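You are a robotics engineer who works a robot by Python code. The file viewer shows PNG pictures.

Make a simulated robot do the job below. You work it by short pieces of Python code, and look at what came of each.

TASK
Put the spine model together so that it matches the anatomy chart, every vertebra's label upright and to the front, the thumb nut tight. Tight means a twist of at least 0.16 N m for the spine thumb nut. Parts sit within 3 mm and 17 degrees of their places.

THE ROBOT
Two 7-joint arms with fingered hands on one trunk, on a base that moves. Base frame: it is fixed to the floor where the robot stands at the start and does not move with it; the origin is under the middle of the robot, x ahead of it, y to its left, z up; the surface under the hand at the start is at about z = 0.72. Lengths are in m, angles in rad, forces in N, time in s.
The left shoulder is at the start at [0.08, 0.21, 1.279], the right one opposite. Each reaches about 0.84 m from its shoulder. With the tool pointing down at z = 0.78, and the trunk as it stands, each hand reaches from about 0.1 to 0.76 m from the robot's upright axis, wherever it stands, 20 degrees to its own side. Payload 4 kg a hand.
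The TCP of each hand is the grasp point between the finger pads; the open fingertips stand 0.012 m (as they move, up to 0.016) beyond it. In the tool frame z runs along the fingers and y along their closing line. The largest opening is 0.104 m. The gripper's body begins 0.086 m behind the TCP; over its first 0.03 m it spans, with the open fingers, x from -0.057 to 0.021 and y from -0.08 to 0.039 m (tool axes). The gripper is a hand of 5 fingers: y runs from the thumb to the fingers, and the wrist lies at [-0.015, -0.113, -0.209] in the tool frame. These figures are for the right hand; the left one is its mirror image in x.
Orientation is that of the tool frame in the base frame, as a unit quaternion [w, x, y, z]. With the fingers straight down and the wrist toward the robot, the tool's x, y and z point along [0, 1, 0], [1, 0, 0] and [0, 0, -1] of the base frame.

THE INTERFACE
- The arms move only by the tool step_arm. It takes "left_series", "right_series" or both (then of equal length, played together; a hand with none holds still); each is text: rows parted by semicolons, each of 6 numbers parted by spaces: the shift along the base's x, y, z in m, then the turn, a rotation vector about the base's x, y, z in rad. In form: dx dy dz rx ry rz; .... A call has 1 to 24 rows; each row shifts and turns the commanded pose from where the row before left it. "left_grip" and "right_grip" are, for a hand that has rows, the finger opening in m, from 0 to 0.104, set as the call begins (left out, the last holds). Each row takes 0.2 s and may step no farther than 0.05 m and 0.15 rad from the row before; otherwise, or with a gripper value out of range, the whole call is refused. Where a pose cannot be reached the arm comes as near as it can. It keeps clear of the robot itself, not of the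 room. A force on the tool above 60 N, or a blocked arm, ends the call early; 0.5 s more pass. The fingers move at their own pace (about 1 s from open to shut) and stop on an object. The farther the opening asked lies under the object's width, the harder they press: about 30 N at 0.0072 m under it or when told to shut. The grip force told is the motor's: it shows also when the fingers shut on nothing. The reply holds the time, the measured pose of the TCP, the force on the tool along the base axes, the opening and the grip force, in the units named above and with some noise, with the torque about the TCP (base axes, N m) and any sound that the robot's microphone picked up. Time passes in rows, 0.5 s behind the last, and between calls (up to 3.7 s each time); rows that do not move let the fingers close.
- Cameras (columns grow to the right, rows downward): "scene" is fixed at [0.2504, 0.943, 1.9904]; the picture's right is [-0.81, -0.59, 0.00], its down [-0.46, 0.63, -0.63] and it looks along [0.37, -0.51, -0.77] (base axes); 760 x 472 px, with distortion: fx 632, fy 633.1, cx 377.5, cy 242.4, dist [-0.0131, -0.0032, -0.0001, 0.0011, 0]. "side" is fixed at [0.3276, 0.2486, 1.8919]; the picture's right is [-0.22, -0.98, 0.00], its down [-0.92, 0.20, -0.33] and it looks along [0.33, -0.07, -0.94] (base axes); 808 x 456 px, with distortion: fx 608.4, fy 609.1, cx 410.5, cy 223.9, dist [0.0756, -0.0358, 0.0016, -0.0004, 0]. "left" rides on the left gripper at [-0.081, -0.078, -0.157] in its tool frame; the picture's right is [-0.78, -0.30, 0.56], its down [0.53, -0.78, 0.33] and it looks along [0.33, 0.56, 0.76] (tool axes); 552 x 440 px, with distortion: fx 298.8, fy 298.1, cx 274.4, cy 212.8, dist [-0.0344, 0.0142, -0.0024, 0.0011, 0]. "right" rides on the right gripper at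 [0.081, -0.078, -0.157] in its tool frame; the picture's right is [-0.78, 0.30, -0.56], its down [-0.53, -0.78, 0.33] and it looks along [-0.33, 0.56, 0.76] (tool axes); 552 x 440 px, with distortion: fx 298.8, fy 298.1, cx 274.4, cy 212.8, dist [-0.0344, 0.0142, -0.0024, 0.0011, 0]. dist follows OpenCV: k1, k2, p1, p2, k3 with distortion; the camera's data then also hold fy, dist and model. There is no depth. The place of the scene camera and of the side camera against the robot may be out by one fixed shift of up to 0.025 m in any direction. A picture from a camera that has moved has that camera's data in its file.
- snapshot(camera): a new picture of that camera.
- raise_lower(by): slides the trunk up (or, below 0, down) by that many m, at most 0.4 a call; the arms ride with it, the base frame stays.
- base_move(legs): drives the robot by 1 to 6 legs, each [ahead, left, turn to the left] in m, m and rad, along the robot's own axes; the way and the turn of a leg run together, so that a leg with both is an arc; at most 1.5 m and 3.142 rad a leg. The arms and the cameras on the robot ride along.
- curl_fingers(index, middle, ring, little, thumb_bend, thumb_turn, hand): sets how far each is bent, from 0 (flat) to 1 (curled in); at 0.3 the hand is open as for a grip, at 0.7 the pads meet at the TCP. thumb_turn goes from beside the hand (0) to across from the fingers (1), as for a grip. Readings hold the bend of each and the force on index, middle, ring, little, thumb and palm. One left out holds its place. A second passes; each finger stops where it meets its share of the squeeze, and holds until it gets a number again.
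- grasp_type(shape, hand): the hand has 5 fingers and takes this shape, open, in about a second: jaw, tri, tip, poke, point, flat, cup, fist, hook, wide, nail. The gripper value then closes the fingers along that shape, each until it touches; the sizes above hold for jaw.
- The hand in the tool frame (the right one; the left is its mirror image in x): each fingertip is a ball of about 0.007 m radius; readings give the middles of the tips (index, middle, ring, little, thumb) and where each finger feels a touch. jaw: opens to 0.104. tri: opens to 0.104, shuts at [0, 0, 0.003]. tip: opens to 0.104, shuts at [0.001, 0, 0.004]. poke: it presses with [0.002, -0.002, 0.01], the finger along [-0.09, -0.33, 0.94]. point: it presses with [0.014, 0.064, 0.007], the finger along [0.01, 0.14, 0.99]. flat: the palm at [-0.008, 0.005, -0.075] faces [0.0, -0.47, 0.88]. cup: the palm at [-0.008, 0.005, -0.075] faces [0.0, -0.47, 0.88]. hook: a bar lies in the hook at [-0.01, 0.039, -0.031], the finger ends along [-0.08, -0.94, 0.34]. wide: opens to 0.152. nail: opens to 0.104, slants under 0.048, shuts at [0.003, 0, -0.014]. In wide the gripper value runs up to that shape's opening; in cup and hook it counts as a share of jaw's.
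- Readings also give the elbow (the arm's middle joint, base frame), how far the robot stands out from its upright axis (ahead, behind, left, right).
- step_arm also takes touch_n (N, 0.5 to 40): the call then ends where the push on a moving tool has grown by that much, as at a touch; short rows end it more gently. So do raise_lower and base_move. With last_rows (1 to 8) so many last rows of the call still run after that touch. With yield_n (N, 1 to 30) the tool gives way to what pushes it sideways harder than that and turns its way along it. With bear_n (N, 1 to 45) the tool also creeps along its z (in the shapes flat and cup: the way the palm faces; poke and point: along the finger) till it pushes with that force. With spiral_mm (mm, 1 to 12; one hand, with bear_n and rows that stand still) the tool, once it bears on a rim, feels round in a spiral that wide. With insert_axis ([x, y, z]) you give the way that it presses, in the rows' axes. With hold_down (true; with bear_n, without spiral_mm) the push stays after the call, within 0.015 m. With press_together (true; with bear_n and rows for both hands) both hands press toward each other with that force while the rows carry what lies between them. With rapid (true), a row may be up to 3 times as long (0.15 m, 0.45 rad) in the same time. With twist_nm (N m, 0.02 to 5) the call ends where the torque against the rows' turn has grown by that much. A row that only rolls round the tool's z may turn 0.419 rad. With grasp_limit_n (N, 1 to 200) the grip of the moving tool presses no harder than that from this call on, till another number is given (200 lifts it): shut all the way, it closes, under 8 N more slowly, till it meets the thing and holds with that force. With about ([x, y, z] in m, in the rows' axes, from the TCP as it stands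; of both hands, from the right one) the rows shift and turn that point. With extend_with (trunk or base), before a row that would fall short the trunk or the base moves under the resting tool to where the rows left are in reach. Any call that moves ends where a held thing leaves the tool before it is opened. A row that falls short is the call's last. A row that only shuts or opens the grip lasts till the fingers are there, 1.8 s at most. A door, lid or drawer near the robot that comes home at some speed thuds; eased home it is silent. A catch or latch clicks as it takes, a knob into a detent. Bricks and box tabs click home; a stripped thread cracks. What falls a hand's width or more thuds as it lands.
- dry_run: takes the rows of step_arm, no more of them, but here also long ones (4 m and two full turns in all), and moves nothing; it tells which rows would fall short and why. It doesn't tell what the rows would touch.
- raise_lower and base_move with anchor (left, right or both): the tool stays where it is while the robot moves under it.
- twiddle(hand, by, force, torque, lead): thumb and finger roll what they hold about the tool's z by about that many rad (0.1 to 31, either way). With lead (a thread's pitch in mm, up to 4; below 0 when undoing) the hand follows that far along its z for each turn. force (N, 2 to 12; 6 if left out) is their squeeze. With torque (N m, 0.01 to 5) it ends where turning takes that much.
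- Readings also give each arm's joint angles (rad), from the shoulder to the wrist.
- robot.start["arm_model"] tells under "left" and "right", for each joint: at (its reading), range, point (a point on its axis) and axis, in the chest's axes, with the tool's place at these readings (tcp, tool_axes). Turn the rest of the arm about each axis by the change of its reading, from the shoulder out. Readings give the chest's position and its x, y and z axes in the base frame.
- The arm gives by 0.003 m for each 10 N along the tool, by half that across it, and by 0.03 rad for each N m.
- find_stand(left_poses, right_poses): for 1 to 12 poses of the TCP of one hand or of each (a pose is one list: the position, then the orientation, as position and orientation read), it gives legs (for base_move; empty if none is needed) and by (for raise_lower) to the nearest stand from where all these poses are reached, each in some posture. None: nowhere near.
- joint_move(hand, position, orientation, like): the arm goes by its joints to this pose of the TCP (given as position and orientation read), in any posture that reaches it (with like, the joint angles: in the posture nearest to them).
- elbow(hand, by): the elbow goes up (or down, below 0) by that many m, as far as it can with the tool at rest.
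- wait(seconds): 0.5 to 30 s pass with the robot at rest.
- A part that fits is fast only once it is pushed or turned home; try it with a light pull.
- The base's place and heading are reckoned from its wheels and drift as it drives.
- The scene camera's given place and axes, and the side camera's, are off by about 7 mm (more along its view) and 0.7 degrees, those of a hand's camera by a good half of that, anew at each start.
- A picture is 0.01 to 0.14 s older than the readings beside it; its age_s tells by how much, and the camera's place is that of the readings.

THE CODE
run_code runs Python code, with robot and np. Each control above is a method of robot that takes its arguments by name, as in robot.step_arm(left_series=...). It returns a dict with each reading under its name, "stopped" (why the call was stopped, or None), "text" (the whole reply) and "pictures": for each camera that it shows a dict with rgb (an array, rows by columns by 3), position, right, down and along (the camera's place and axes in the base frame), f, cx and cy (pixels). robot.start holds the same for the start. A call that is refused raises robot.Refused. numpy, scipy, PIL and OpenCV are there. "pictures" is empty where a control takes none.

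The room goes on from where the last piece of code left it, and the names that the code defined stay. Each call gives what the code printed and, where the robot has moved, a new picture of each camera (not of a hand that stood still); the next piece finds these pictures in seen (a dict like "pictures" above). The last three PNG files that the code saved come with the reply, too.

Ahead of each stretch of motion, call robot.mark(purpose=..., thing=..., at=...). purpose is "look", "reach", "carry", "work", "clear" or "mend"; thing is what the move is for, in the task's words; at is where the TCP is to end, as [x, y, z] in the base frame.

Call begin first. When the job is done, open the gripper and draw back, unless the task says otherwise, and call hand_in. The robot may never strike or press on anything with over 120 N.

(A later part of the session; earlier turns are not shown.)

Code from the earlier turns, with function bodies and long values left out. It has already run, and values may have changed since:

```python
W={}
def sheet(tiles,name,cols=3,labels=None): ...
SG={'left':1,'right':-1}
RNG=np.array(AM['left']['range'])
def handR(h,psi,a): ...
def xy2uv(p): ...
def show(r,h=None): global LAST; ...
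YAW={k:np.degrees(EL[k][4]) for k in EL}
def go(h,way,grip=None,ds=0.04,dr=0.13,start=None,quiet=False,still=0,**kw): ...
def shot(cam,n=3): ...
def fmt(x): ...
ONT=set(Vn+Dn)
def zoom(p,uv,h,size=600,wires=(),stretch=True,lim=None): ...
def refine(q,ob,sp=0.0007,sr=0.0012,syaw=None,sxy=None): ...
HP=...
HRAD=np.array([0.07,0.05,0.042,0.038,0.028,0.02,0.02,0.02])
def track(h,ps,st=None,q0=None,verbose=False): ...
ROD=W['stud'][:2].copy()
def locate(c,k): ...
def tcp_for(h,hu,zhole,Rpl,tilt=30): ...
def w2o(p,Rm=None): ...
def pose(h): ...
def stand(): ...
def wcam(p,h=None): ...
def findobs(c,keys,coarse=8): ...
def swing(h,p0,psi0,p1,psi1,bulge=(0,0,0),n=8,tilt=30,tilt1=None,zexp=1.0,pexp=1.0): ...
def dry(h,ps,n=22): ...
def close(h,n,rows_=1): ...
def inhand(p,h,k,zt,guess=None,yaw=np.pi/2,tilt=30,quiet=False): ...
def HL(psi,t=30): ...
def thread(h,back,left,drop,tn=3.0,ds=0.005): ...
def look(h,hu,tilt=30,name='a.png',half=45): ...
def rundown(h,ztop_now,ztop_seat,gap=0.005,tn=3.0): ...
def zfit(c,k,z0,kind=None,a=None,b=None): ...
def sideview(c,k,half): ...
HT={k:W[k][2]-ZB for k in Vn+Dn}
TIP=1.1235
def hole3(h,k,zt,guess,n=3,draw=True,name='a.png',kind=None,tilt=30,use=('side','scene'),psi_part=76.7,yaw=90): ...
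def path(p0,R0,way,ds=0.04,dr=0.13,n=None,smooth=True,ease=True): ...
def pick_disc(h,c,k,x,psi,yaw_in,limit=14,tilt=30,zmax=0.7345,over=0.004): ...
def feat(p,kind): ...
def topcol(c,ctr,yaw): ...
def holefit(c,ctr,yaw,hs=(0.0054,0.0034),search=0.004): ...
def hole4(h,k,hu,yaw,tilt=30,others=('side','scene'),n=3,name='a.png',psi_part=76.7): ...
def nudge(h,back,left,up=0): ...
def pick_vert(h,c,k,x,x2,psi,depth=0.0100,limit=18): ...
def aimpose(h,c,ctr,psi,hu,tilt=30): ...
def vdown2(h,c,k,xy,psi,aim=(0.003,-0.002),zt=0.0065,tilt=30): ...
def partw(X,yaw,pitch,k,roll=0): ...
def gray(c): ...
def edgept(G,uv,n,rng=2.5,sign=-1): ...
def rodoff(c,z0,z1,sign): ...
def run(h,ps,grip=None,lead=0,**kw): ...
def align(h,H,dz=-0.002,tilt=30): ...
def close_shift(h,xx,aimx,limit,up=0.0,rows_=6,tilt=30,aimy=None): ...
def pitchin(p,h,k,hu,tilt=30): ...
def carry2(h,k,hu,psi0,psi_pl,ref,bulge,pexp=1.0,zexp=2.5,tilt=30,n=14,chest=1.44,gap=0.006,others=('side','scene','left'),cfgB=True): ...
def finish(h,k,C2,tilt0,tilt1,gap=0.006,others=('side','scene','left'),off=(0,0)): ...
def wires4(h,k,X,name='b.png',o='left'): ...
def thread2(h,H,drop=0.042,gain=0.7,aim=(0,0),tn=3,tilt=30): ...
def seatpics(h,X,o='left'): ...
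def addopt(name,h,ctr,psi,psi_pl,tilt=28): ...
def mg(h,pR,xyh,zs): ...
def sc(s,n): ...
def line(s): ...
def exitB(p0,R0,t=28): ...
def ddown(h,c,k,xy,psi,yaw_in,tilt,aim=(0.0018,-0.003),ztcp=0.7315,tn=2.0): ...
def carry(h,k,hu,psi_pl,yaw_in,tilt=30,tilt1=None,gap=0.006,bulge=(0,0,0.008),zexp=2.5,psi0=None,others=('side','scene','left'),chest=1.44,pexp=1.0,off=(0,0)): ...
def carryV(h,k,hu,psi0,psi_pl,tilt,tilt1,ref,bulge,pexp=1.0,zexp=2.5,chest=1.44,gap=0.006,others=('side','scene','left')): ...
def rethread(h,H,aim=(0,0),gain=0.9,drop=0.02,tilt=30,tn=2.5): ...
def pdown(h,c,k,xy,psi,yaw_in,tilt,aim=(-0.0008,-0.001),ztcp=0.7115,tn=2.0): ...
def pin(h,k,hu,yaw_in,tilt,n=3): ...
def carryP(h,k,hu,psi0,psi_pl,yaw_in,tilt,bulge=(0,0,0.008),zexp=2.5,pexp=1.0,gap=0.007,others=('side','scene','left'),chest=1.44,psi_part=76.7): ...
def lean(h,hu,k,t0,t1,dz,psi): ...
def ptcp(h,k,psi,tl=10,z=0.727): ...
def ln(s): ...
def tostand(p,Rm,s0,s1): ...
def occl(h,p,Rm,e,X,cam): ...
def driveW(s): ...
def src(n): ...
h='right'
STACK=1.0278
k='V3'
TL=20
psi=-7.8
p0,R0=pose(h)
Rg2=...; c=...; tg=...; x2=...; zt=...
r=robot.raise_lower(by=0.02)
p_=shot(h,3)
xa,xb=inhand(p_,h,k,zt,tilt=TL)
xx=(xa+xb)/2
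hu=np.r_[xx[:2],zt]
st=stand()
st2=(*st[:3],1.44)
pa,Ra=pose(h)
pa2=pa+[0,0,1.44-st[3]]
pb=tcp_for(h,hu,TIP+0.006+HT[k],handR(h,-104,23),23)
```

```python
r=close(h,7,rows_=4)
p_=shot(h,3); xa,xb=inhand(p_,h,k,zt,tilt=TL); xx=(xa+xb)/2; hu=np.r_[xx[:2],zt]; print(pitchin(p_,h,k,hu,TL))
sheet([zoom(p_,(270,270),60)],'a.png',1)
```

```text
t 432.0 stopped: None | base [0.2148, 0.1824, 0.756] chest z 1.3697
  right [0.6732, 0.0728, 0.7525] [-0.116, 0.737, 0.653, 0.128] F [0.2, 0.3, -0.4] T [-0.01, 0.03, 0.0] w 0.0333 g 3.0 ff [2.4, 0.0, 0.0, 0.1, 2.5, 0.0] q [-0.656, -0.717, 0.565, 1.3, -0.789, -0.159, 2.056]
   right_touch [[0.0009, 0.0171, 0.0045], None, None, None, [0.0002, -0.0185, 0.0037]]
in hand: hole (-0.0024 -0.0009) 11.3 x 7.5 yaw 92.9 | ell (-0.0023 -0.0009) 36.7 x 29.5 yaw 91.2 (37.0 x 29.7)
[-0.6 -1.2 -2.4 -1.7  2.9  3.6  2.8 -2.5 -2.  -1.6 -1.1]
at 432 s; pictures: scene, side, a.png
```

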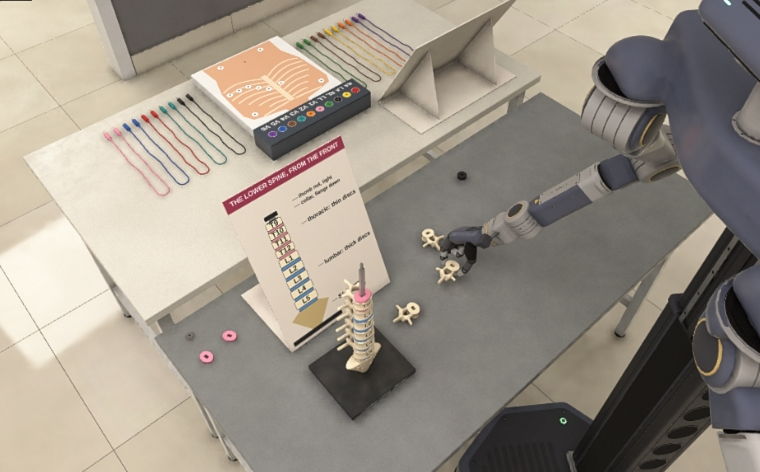

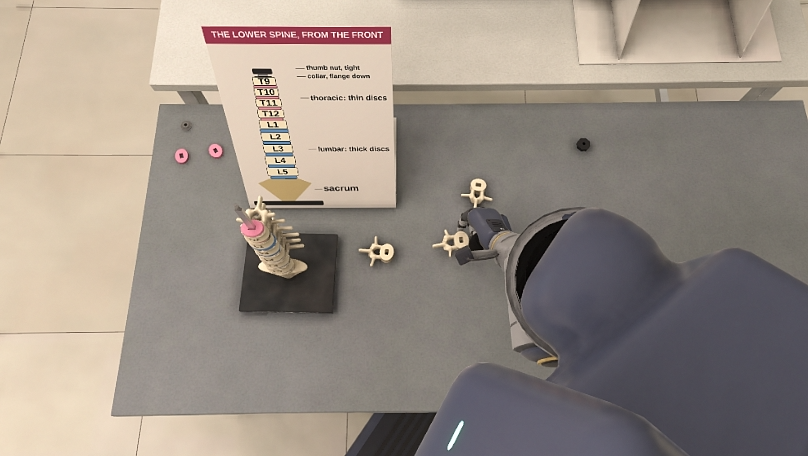

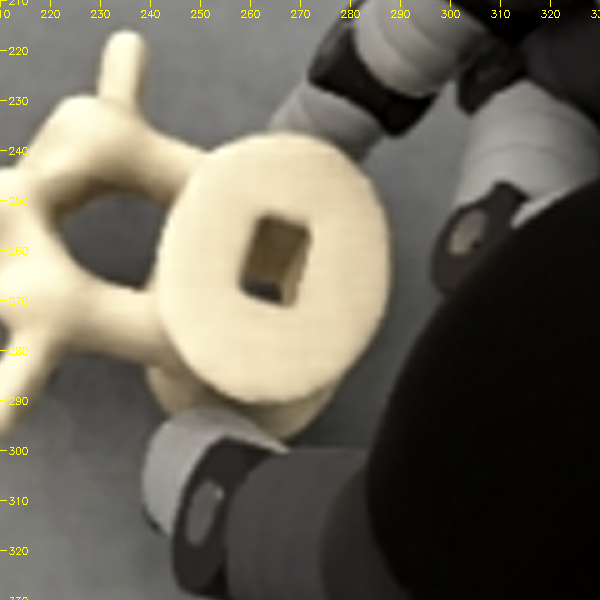

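```python
print(r['text'])
```

```text
time_s: 432.0
left_position: [0.2302, 0.7511, 1.0447]
left_orientation: [0.186, 0.676, 0.689, -0.184]
left_ft_force: [0.4, -0.3, -0.8]
left_mean force: [-0.01, 0.13, -0.4]
left_wrist_torque: [-0.01, 0.02, 0.04]
left_width: 0.0665
left_grip_force: 0.0
left_shape: tip
left_bend: [0.44, 0.93, 0.95, 0.96, 0.43, 1.0]
left_finger forces: [0.0, 0.1, 0.0, 0.0, 0.0, 0.1]
left_fingertips: [[-0.0001, 0.0398, 0.0035], [0.0078, -0.0044, -0.0476], [0.0254, -0.0072, -0.0549], [0.0363, -0.0076, -0.0621], [-0.0002, -0.0424, 0.0027]]
left_joint angles: [1.405, 1.152, -1.473, 1.068, 1.96, -1.553, -0.944]
left_elbow: [-0.0423, 0.608, 1.2452]
right_position: [0.6732, 0.0728, 0.7525]
right_orientation: [-0.116, 0.737, 0.653, 0.128]
right_ft_force: [0.2, 0.3, -0.4]
right_mean force: [-0.07, 0.14, -0.43]
right_wrist_torque: [-0.01, 0.03, 0.0]
right_width: 0.0333
right_grip_force: 3.0
right_shape: tip
right_bend: [0.57, 0.98, 0.99, 1.0, 0.55, 1.0]
right_finger forces: [2.4, 0.0, 0.0, 0.1, 2.5, 0.0]
right_fingertips: [[0.0004, 0.0233, 0.0046], [-0.0081, -0.003, -0.054], [-0.0251, -0.0064, -0.0606], [-0.036, -0.007, -0.0669], [0.0004, -0.0258, 0.0033]]
right_touch: [[0.0009, 0.0171, 0.0045], -, -, -, [0.0002, -0.0185, 0.0037]]
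right_joint angles: [-0.656, -0.717, 0.565, 1.3, -0.789, -0.159, 2.056]
right_elbow: [0.3696, -0.121, 1.155]
right joints allow a turn about the tool's z of: [3.142, -5.236]
trunk travel left (down, up): [-0.744, 0.096]
robot x, y, heading: [0.2148, 0.1824, 0.756]
stands out: [0.481, 0.27, 0.622, 0.47]
chest position: [0.2136, 0.1859, 1.3697]
chest axes: [[0.7294, 0.6841, -0.001], [-0.6841, 0.7294, -0.0005], [0.0004, 0.0011, 1.0]]
at 432 s; pictures: none, as the robot has not moved
```

```python
r=close(h,8,rows_=2)
p_=shot(h,3); xa,xb=inhand(p_,h,k,zt,tilt=TL); xx=(xa+xb)/2; hu=np.r_[xx[:2],zt]; print(pitchin(p_,h,k,hu,TL))
sheet([zoom(p_,(270,270),60)],'a.png',1)
```

```text
t 432.6 stopped: None | base [0.2148, 0.1824, 0.756] chest z 1.3697
  right [0.6732, 0.0728, 0.7525] [-0.116, 0.737, 0.653, 0.128] F [0.0, 0.2, 0.1] T [0.0, 0.01, 0.02] w 0.0312 g 3.3 ff [3.2, 0.1, 0.0, 0.1, 3.1, 0.0] q [-0.656, -0.717, 0.565, 1.3, -0.789, -0.159, 2.056]
   right_touch [[0.0014, 0.0171, 0.0041], None, None, None, [0.0002, -0.0201, 0.0026]]
in hand: hole (-0.0025 -0.0015) 11.3 x 7.4 yaw 92.4 | ell (-0.0024 -0.0015) 36.9 x 29.5 yaw 89.6 (37.0 x 29.7)
[-0.1 -1.6 -1.4 -1.1  1.6  3.5  2.4 -2.2 -1.8 -1.6 -1.5]
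at 433 s; pictures: scene, side, a.png
```

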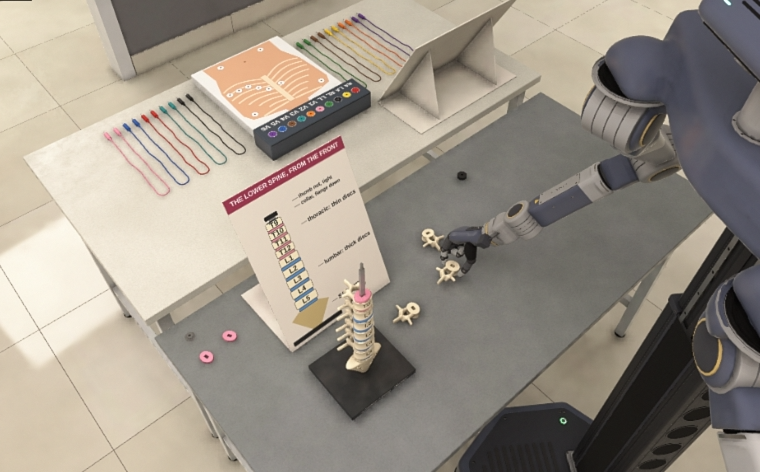

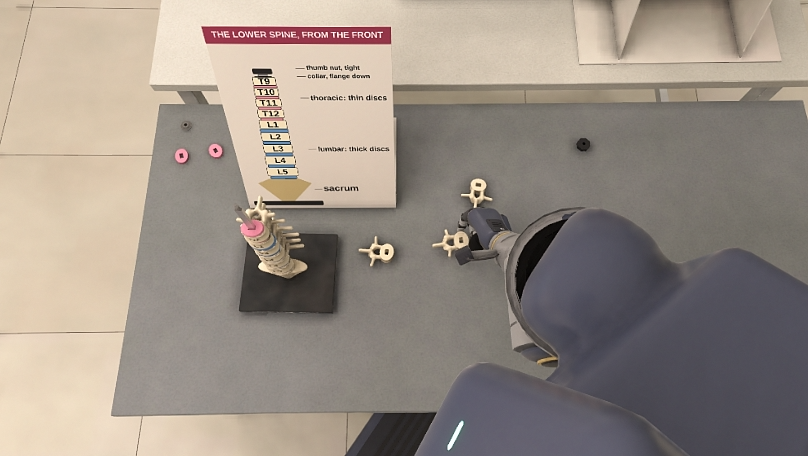

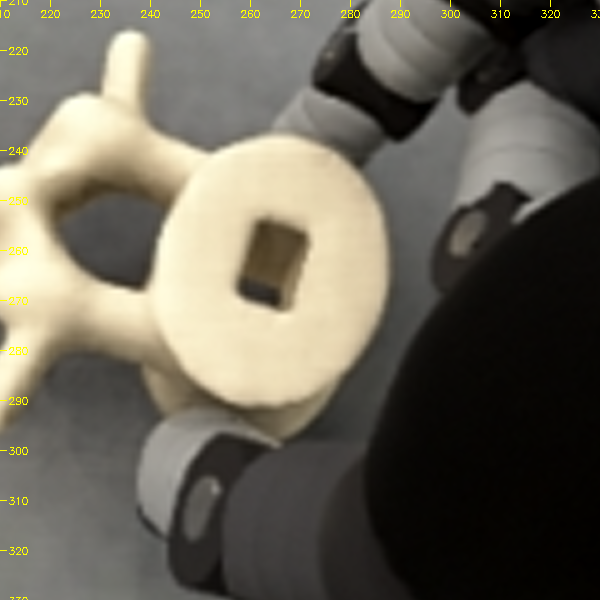

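```python
r=robot.step_arm(right_series='0 0 0.004 0 0 0;0 0 0.008 0 0 0;0 0 0.012 0 0 0',right_grip=0.0,grasp_limit_n=13); show(r,h)
p_=shot(h,3); xa,xb=inhand(p_,h,k,zt,tilt=TL); xx=(xa+xb)/2; hu=np.r_[xx[:2],zt]; print(pitchin(p_,h,k,hu,TL))
sheet([zoom(p_,(270,270),60)],'a.png',1)
```

```text
t 433.7 stopped: None | base [0.2148, 0.1824, 0.756] chest z 1.3697
  right [0.6732, 0.0718, 0.7774] [-0.116, 0.737, 0.653, 0.128] F [0.5, -0.7, -0.4] T [-0.02, -0.05, 0.03] w 0.0301 g 6.4 ff [5.7, 0.1, 0.1, 0.0, 5.8, 0.0] q [-0.71, -0.81, 0.538, 1.412, -0.693, -0.23, 2.053]
   right_touch [[0.0006, 0.0171, 0.0043], None, None, None, [-0.0002, -0.0201, 0.0032]]
in hand: hole (-0.0023 -0.0017) 11.2 x 7.3 yaw 91.6 | ell (-0.0023 -0.0016) 36.9 x 29.3 yaw 89.2 (37.0 x 29.7)
[-0.7 -1.6 -1.7 -0.8  0.9  0.2 -2.8 -2.4 -2.  -1.8 -1.6]
at 434 s; pictures: scene, right, side, a.png
```

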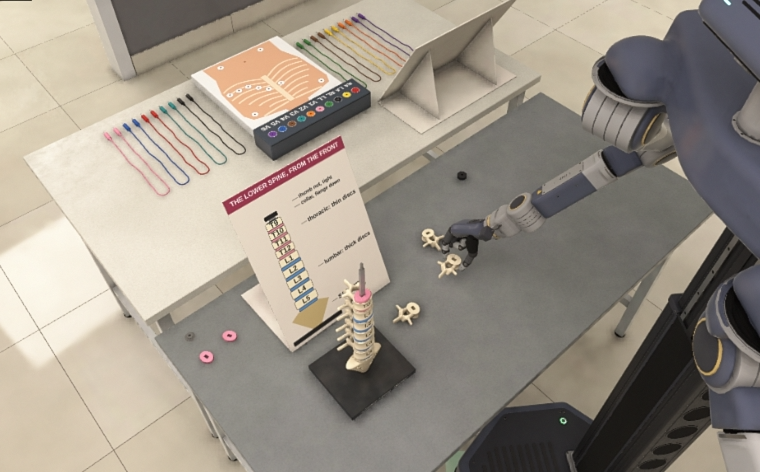

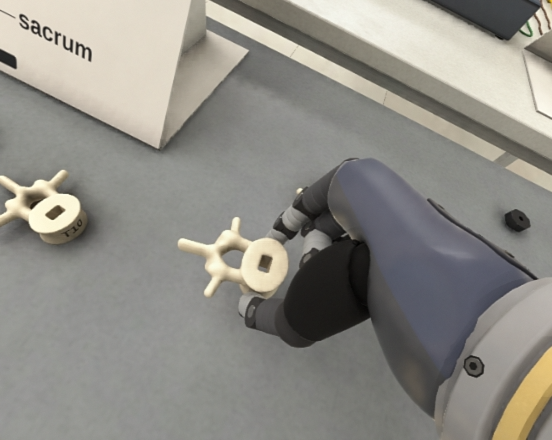

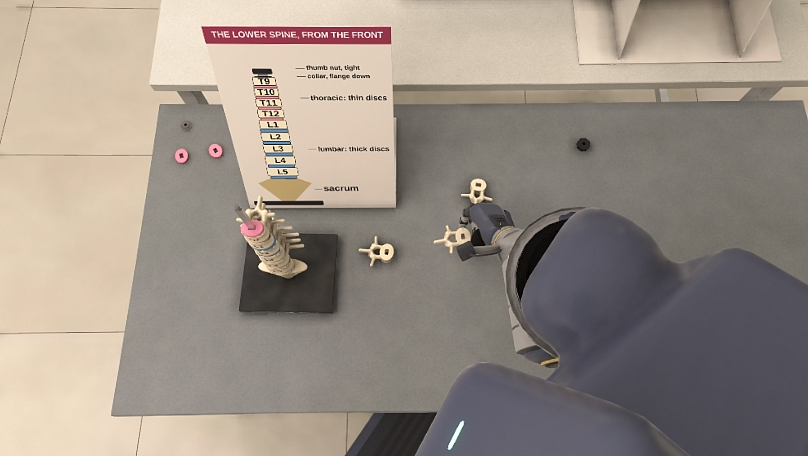

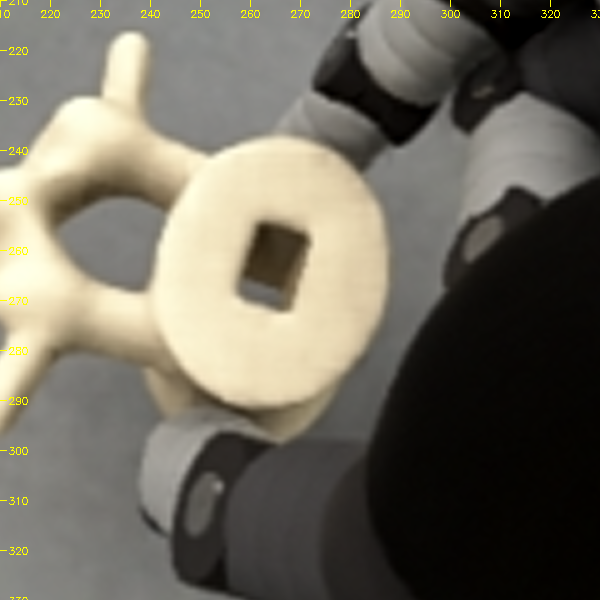

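```python
st=stand(); st2=(*st[:3],1.44); pa,Ra=pose(h); pa2=pa+[0,0,1.44-st[3]]
pb=tcp_for(h,hu,TIP+0.008+HT[k],handR(h,-104,24),24)
ps=path(pa2,Ra,swing(h,pa2,psi,pb,-104,n=12,zexp=2.7,bulge=(-0.01,0,0.01),tilt=TL,tilt1=24,pexp=1.1)); print(len(ps),track(h,ps[1:],st=st2,verbose=True))
H=carryV(h,k,hu,psi,-103.3,TL,24,-0.7,(-0.01,0,0.01),pexp=1.1,zexp=2.7,gap=0.008,others=())
TL=24
```

```text
[0.672 0.073 0.858] [-0.72 -0.82  0.53  1.46 -0.61 -0.29  1.99] [ 0.38 -0.14  1.25] [0.294 0.146 0.137]
[0.675 0.084 0.88 ] [-0.72 -0.84  0.52  1.57 -0.51 -0.39  1.93] [ 0.38 -0.15  1.25] [0.28  0.144 0.159]
[0.68  0.102 0.913] [-0.67 -0.83  0.53  1.71 -0.37 -0.52  1.77] [ 0.37 -0.14  1.25] [0.258 0.143 0.192]
[0.685 0.12  0.946] [-0.66 -0.8   0.54  1.84 -0.32 -0.7   1.73] [ 0.36 -0.14  1.24] [0.233 0.144 0.226]
[0.69  0.138 0.979] [-0.67 -0.75  0.56  1.95 -0.3  -0.9   1.73] [ 0.37 -0.13  1.23] [0.211 0.148 0.258]
[0.695 0.158 1.011] [-0.71 -0.66  0.59  2.04 -0.32 -1.11  1.74] [ 0.38 -0.11  1.21] [0.192 0.155 0.29 ]
[0.7   0.18  1.042] [-0.77 -0.52  0.63  2.09 -0.36 -1.34  1.74] [ 0.39 -0.08  1.19] [0.177 0.164 0.321]
[0.704 0.203 1.07 ] [-0.83 -0.32  0.69  2.1  -0.47 -1.56  1.72] [ 0.4  -0.03  1.16] [0.168 0.176 0.349]
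[0.707 0.226 1.093] [-0.77 -0.1   0.64  2.06 -0.64 -1.7   1.68] [0.4  0.04 1.14] [0.146 0.191 0.363]
[0.707 0.248 1.112] [-0.83  0.1   0.68  1.99 -0.81 -1.81  1.68] [0.4  0.1  1.14] [0.12  0.206 0.36 ]
[0.707 0.271 1.126] [-0.91  0.28  0.75  1.89 -0.99 -1.86  1.71] [0.39 0.15 1.15] [0.096 0.221 0.368]
[0.705 0.294 1.137] [-0.95  0.46  0.82  1.78 -1.16 -1.88  1.77] [0.38 0.2  1.16] [0.073 0.235 0.385]
[0.701 0.317 1.143] [-1.03  0.66  0.98  1.64 -1.36 -1.83  1.86] [0.36 0.25 1.2 ] [0.053 0.25  0.416]
[0.695 0.342 1.146] [-1.1   0.94  1.24  1.49 -1.64 -1.7   2.01] [0.33 0.31 1.26] [0.034 0.266 0.425]
[0.689 0.367 1.148] [-1.07  1.11  1.35  1.32 -1.82 -1.69  2.21] [0.33 0.34 1.3 ] [0.022 0.282 0.426]
[0.681 0.393 1.147] [-1.    1.25  1.49  1.13 -1.97 -1.71  2.44] [0.35 0.36 1.34] [0.024 0.298 0.426]
[0.676 0.409 1.146] [-0.95  1.33  1.58  1.   -2.07 -1.73  2.59] [0.36 0.37 1.37] [0.032 0.308 0.425]
[0.674 0.416 1.146] [-0.92  1.37  1.64  0.94 -2.12 -1.74  2.66] [0.37 0.37 1.38] [0.036 0.31  0.425]
19 ('margin 0.13 jump 0.29', array([-0.92,  1.37,  1.64,  0.94, -2.12, -1.74,  2.66]), 'rod,chart,table', array([0.022, 0.143, 0.137]))
t 435.1 stopped: None | base [0.2148, 0.1824, 0.756] chest z 1.4409
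  right [0.6738, 0.0729, 0.847] [-0.116, 0.737, 0.653, 0.128] F [-0.3, -0.2, 0.4] T [-0.01, 0.0, 0.0] w 0.0304 g 5.7 ff [5.7, 0.1, 0.0, 0.0, 5.9, 0.0] q [-0.717, -0.81, 0.538, 1.407, -0.709, -0.232, 2.073]
   right_touch [[0.0002, 0.0171, 0.0039], None, None, None, [-0.0001, -0.02, 0.0033]]
in hand: hole (-0.0024 -0.0017) 11.3 x 7.3 yaw 92.0 | ell (-0.0024 -0.0016) 37.0 x 29.2 yaw 88.6 (37.0 x 29.7)
t 439.7 stopped: None | base [0.2148, 0.1824, 0.756] chest z 1.4395
  right [0.6722, 0.4186, 1.1452] [0.024, 0.972, -0.107, 0.206] F [-0.5, 0.5, -0.6] T [0.0, 0.02, -0.01] w 0.0303 g 5.9 ff [5.4, 0.0, 0.0, 0.0, 5.5, 0.0] q [-0.922, 1.159, 1.251, 1.0, -1.756, -1.908, 2.55]
   right_touch [[0.0017, 0.0172, 0.0043], None, None, None, [0.0006, -0.0193, 0.0032]]
in hand (-0.0035 -0.0013) 11.7 x 7.7 yaw 94.2 e0.07 | by hand cam: back,left [-0.  -1.8] z 1.1510 yaw off 4.0 ['V2', 'V4', 'P2']
ALL back,left [-0.  -1.8] z 1.1510
lower rim to the open side by -0.44999999999999996 [-3.  -3.  -1.  -1.6 -1.2  1.7 -2.  -1.5 -1.1 -0.8 -1.1]
at 440 s; pictures: scene, right, left, side, a.png
```

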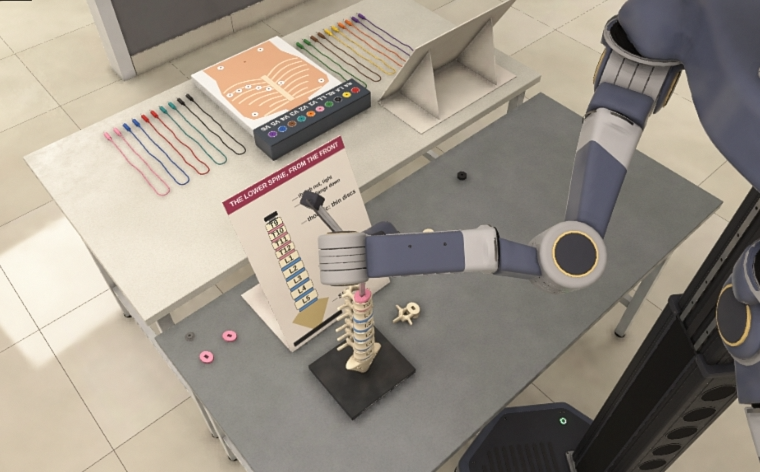

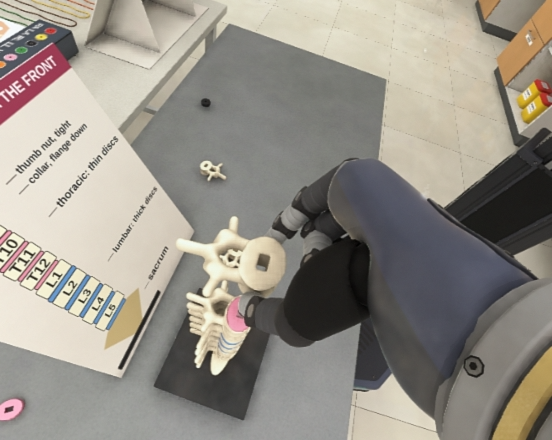

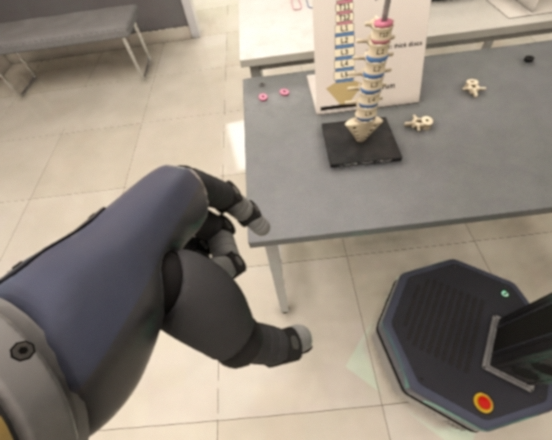

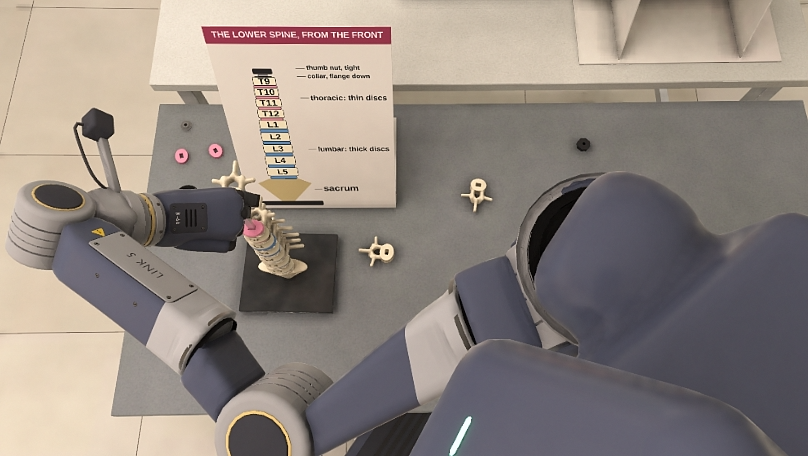

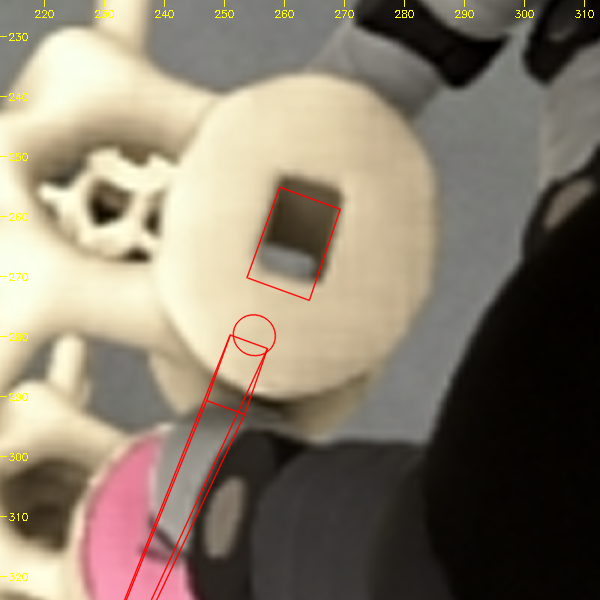

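```python
r=nudge(h,0.3,1.8,-3.0)
H=hole4(h,k,H['hu'],91,tilt=TL,others=(),n=5)
```

```text
t 440.6 stopped: None | base [0.2148, 0.1824, 0.756] chest z 1.4395
  right [0.6711, 0.4198, 1.1427] [0.024, 0.972, -0.107, 0.206] F [0.3, -0.9, -0.6] T [-0.01, -0.04, -0.01] w 0.0303 g 5.7 ff [5.5, 0.0, 0.0, 0.1, 5.6, 0.1] q [-0.922, 1.155, 1.253, 0.991, -1.751, -1.906, 2.559]
   right_touch [[0.0007, 0.0173, 0.0047], None, None, None, [0.0011, -0.019, 0.0026]]
in hand (-0.0035 -0.0013) 11.7 x 7.8 yaw 93.7 e0.06 | by hand cam: back,left [-0.8 -0.3] z 1.1489 yaw off 3.6 ['V2', 'V4']
ALL back,left [-0.8 -0.3] z 1.1489
at 441 s; pictures: scene, right, side, a.png
```

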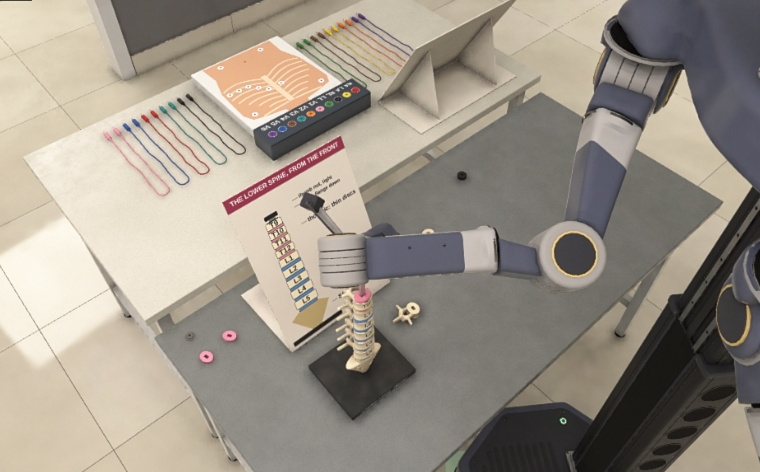

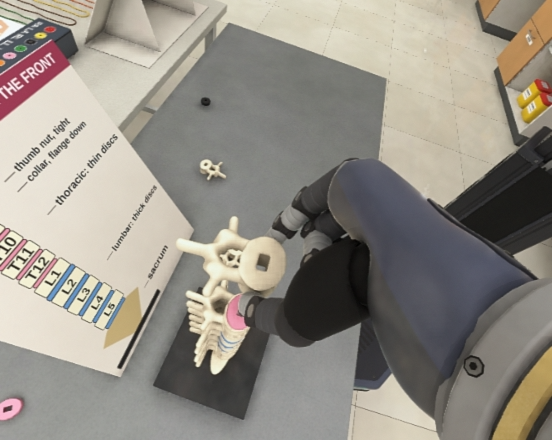

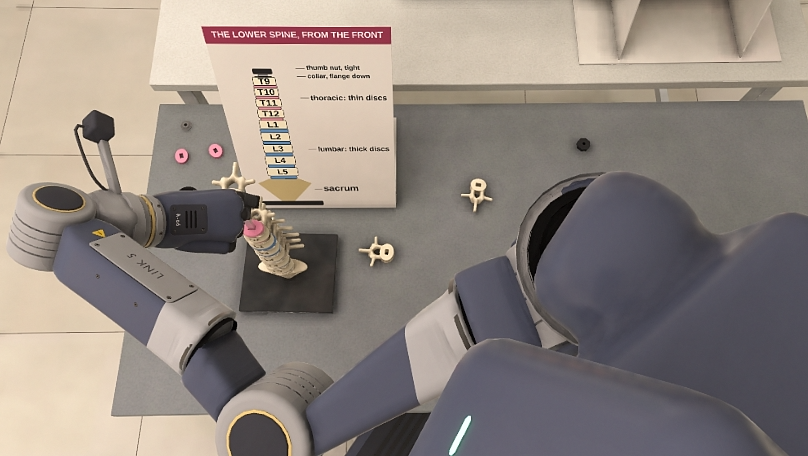

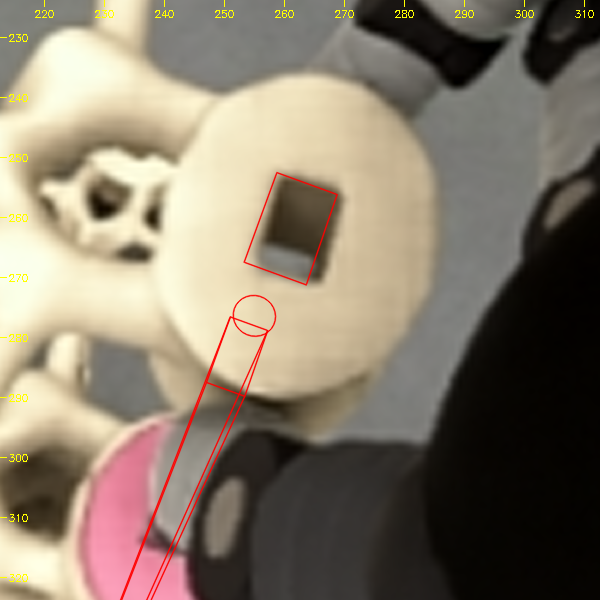

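```python
r,hw=thread2(h,H,drop=0.038,gain=0.9,aim=(0.5,0.3),tilt=TL)
```

```text
t 442.6 stopped: None | base [0.2148, 0.1824, 0.756] chest z 1.4395
  right [0.6717, 0.4207, 1.1055] [0.024, 0.972, -0.107, 0.207] F [0.5, 0.4, 0.2] T [-0.02, -0.01, 0.03] w 0.0311 g 5.8 ff [5.7, 0.0, 0.0, 0.0, 5.9, 0.0] q [-0.899, 1.107, 1.269, 0.925, -1.7, -1.864, 2.632]
   right_touch [[0.0012, 0.0164, 0.0041], None, None, None, [0.0009, -0.0197, 0.0029]]
down 0.03720000000000012
hole top [0.6768 0.417  1.1124] back,left mm [-0.  -0.1]
at 443 s; pictures: scene, right, side, a.png
```

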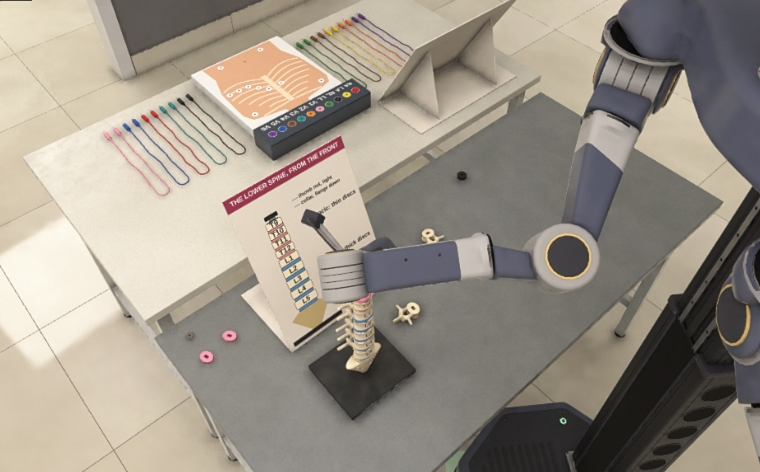

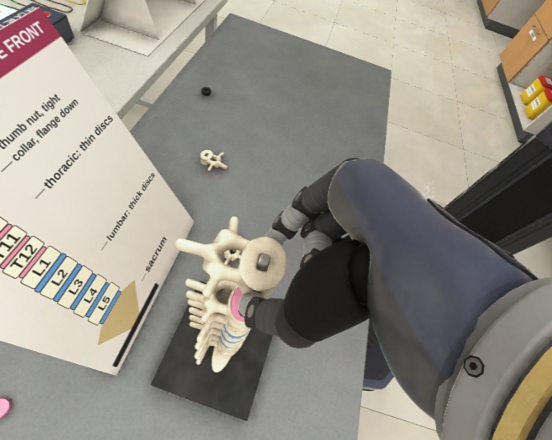

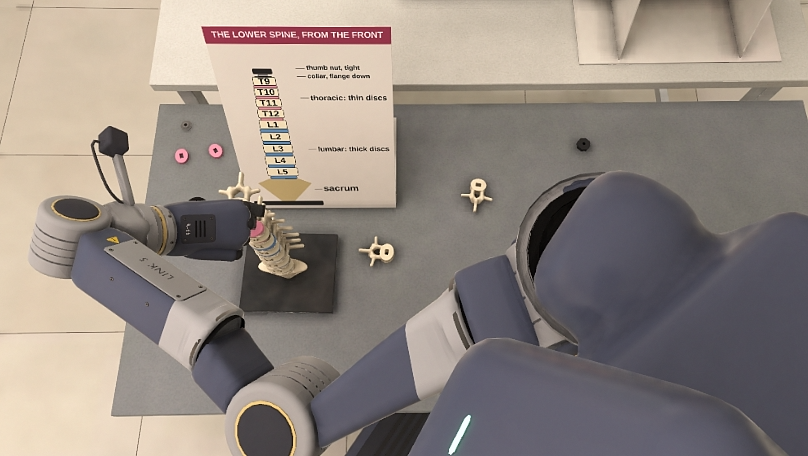

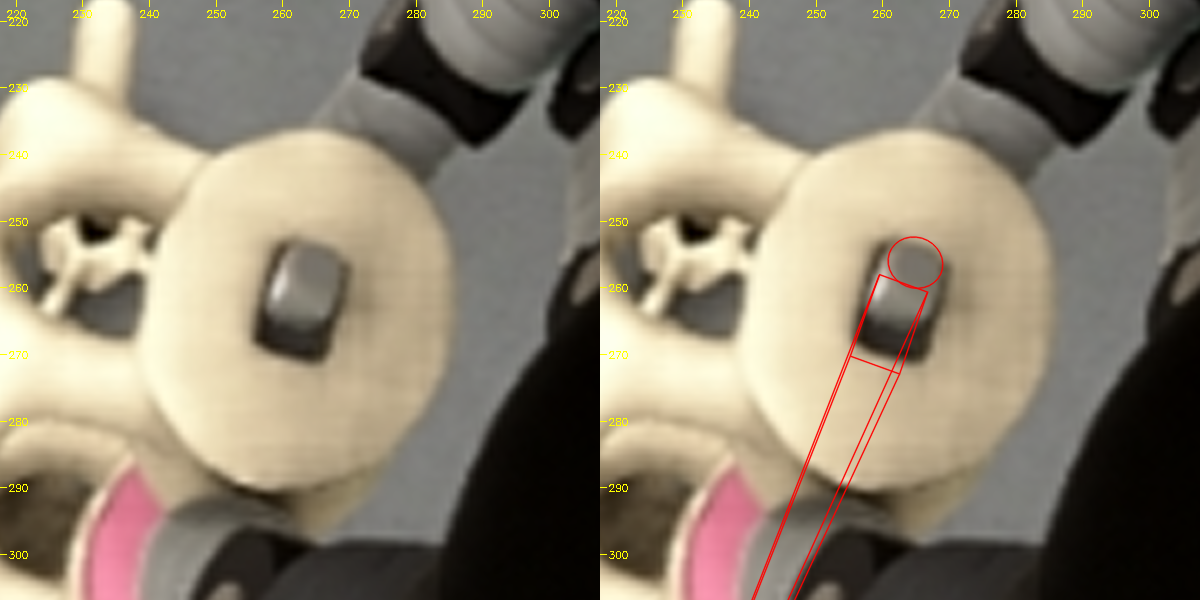

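```python
r=rundown(h,hw[2],STACK+HT[k])
hw=look(h,H['hu'],tilt=TL,half=70)
```

```text
clearance at the seat [0.0111 0.2663 0.3203] other arm [0.5078 0.698  0.3273] chest then 1.3757266943039568
t 443.9 stopped: None | base [0.2148, 0.1824, 0.756] chest z 1.3807
  right [0.6725, 0.4202, 1.048] [0.024, 0.972, -0.107, 0.206] F [0.7, 0.8, 0.6] T [0.0, -0.01, 0.01] w 0.0311 g 6.1 ff [5.0, 0.0, 0.0, 0.1, 6.4, 0.0] q [-0.902, 1.114, 1.286, 0.929, -1.716, -1.855, 2.63]
   right_touch [[0.0002, 0.0165, 0.0034], None, None, None, [0.0008, -0.0202, 0.0033]]
t 445.2 stopped: the force on the tool changed by as much as was asked; the commanded pose is now the measured one | base [0.2148, 0.1823, 0.756] chest z 1.3749
  right [0.6725, 0.4199, 1.042] [0.024, 0.972, -0.107, 0.206] F [-0.4, 0.5, 0.7] T [-0.02, -0.02, 0.0] w 0.0304 g 6.3 ff [5.8, 0.1, 0.1, 0.0, 5.6, 0.0] q [-0.901, 1.115, 1.286, 0.923, -1.716, -1.857, 2.634]
   right_touch [[0.0011, 0.0175, 0.0034], None, None, None, [0.0011, -0.0193, 0.003]]
top of part at 1.0488977009509857 expected 1.0486243952549423
hole top [0.6767 0.4171 1.0483] back,left mm [-0.2 -0. ]
at 445 s; pictures: scene, right, left, side, a.png
```

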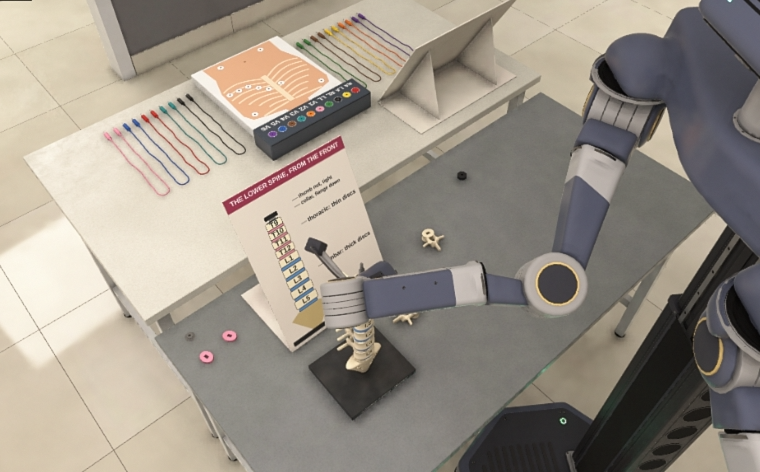

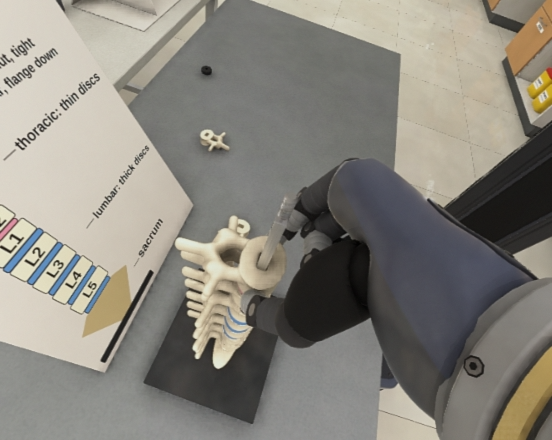

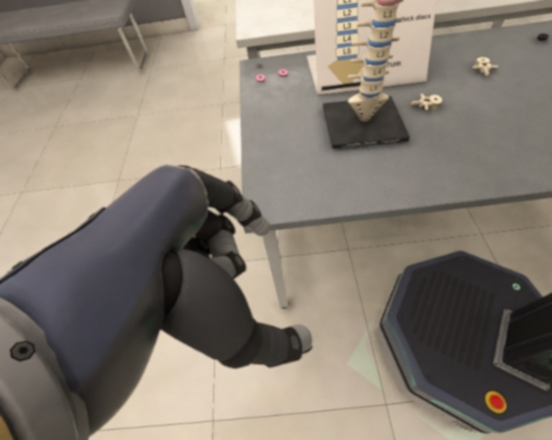

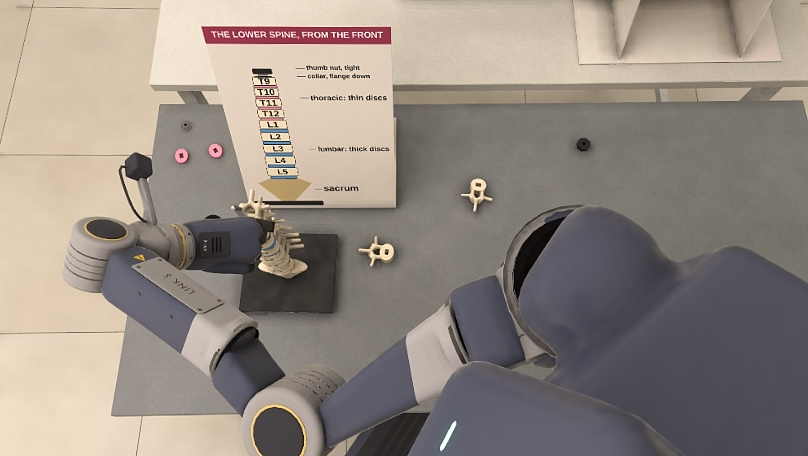

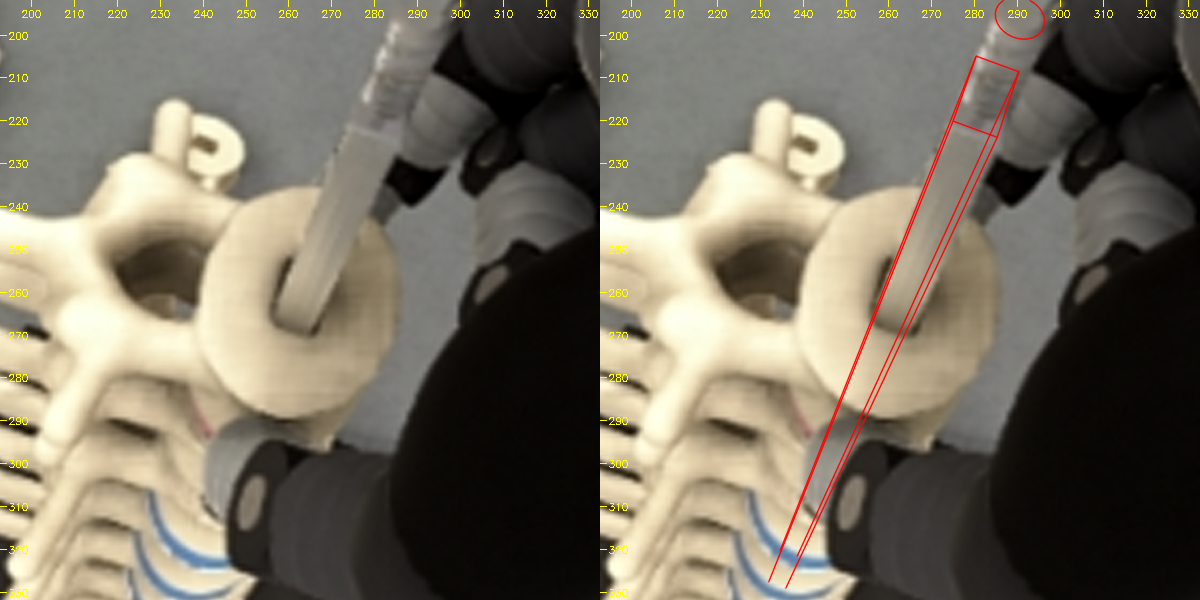

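```python
STACK=1.0486
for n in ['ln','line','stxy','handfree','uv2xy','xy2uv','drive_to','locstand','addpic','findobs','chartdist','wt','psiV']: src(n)
print({k_:(W[k_].round(4),round(float(YAW.get(k_,0)),1)) for k_ in W})
print(xy2uv(stand()[:2]), np.degrees(stand()[2]))
print(HP['right'],HRAD)
```

```text
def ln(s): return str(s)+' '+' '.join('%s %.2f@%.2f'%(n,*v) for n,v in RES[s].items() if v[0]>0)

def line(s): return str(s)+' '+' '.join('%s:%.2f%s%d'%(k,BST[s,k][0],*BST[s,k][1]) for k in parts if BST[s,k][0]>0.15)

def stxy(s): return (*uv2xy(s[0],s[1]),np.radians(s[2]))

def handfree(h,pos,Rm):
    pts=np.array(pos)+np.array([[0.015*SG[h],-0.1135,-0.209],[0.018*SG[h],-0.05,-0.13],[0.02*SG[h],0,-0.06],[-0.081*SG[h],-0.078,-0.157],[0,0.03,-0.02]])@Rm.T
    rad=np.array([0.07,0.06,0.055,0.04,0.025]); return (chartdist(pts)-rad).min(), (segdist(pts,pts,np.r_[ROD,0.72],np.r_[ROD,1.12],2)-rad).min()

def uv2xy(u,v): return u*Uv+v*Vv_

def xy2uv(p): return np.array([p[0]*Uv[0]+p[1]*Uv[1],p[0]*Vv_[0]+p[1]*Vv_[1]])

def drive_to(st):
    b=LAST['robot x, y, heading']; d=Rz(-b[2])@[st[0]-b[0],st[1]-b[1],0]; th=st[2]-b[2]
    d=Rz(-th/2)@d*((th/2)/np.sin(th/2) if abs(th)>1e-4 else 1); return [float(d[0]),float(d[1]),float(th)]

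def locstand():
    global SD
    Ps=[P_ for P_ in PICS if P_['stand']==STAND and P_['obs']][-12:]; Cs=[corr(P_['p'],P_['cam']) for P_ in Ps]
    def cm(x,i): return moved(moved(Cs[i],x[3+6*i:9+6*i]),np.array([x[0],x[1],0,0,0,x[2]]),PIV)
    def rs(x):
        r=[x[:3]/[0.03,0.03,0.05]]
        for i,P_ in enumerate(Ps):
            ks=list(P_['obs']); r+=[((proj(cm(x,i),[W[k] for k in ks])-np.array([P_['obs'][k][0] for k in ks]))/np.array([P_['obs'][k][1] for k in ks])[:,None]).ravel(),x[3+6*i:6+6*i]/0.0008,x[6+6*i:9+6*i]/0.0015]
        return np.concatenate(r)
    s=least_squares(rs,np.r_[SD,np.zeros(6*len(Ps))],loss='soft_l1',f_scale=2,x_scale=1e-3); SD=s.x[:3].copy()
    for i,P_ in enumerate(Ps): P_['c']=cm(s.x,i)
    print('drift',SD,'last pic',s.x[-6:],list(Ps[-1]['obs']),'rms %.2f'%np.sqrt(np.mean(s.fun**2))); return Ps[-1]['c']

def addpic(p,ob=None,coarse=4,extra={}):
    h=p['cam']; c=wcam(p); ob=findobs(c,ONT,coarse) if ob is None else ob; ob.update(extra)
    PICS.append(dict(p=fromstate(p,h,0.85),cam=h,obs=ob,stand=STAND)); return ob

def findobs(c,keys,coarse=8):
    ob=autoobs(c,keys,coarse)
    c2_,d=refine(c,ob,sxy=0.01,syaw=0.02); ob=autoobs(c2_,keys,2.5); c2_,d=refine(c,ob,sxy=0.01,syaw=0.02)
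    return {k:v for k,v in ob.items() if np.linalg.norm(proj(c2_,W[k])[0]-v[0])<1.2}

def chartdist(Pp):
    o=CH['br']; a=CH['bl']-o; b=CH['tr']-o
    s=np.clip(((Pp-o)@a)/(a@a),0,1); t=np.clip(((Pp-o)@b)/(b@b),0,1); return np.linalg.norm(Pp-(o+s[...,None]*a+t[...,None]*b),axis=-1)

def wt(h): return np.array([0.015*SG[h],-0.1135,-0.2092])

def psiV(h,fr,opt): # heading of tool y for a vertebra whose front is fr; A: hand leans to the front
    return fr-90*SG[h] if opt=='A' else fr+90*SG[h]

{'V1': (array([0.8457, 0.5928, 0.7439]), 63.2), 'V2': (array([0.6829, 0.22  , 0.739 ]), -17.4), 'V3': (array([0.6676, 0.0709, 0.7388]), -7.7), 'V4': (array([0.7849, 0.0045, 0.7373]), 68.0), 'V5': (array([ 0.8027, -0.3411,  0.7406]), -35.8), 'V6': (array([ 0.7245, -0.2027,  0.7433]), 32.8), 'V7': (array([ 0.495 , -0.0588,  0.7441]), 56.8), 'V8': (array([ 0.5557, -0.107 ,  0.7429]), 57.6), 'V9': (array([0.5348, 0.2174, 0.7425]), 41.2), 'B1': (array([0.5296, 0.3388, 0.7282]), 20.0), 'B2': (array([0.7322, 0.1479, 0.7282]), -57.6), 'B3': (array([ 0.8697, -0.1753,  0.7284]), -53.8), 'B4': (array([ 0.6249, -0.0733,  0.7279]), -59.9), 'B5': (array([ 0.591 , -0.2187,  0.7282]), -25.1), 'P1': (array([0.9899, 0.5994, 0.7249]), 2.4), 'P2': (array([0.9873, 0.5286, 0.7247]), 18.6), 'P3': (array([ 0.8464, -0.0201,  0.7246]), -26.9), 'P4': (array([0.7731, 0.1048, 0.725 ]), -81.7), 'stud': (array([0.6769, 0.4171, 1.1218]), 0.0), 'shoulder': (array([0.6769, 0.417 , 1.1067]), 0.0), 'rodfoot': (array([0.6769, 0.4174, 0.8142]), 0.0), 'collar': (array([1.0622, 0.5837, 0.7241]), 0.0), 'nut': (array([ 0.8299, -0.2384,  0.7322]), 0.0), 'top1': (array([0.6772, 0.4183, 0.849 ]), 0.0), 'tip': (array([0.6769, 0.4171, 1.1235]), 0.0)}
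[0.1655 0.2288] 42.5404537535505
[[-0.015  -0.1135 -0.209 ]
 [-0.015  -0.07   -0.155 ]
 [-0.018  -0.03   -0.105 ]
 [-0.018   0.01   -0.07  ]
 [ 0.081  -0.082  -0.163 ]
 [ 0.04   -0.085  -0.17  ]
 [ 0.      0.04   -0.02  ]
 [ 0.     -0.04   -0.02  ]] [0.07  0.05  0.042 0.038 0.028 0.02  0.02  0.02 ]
at 445 s; pictures: none, as the robot has not moved
```

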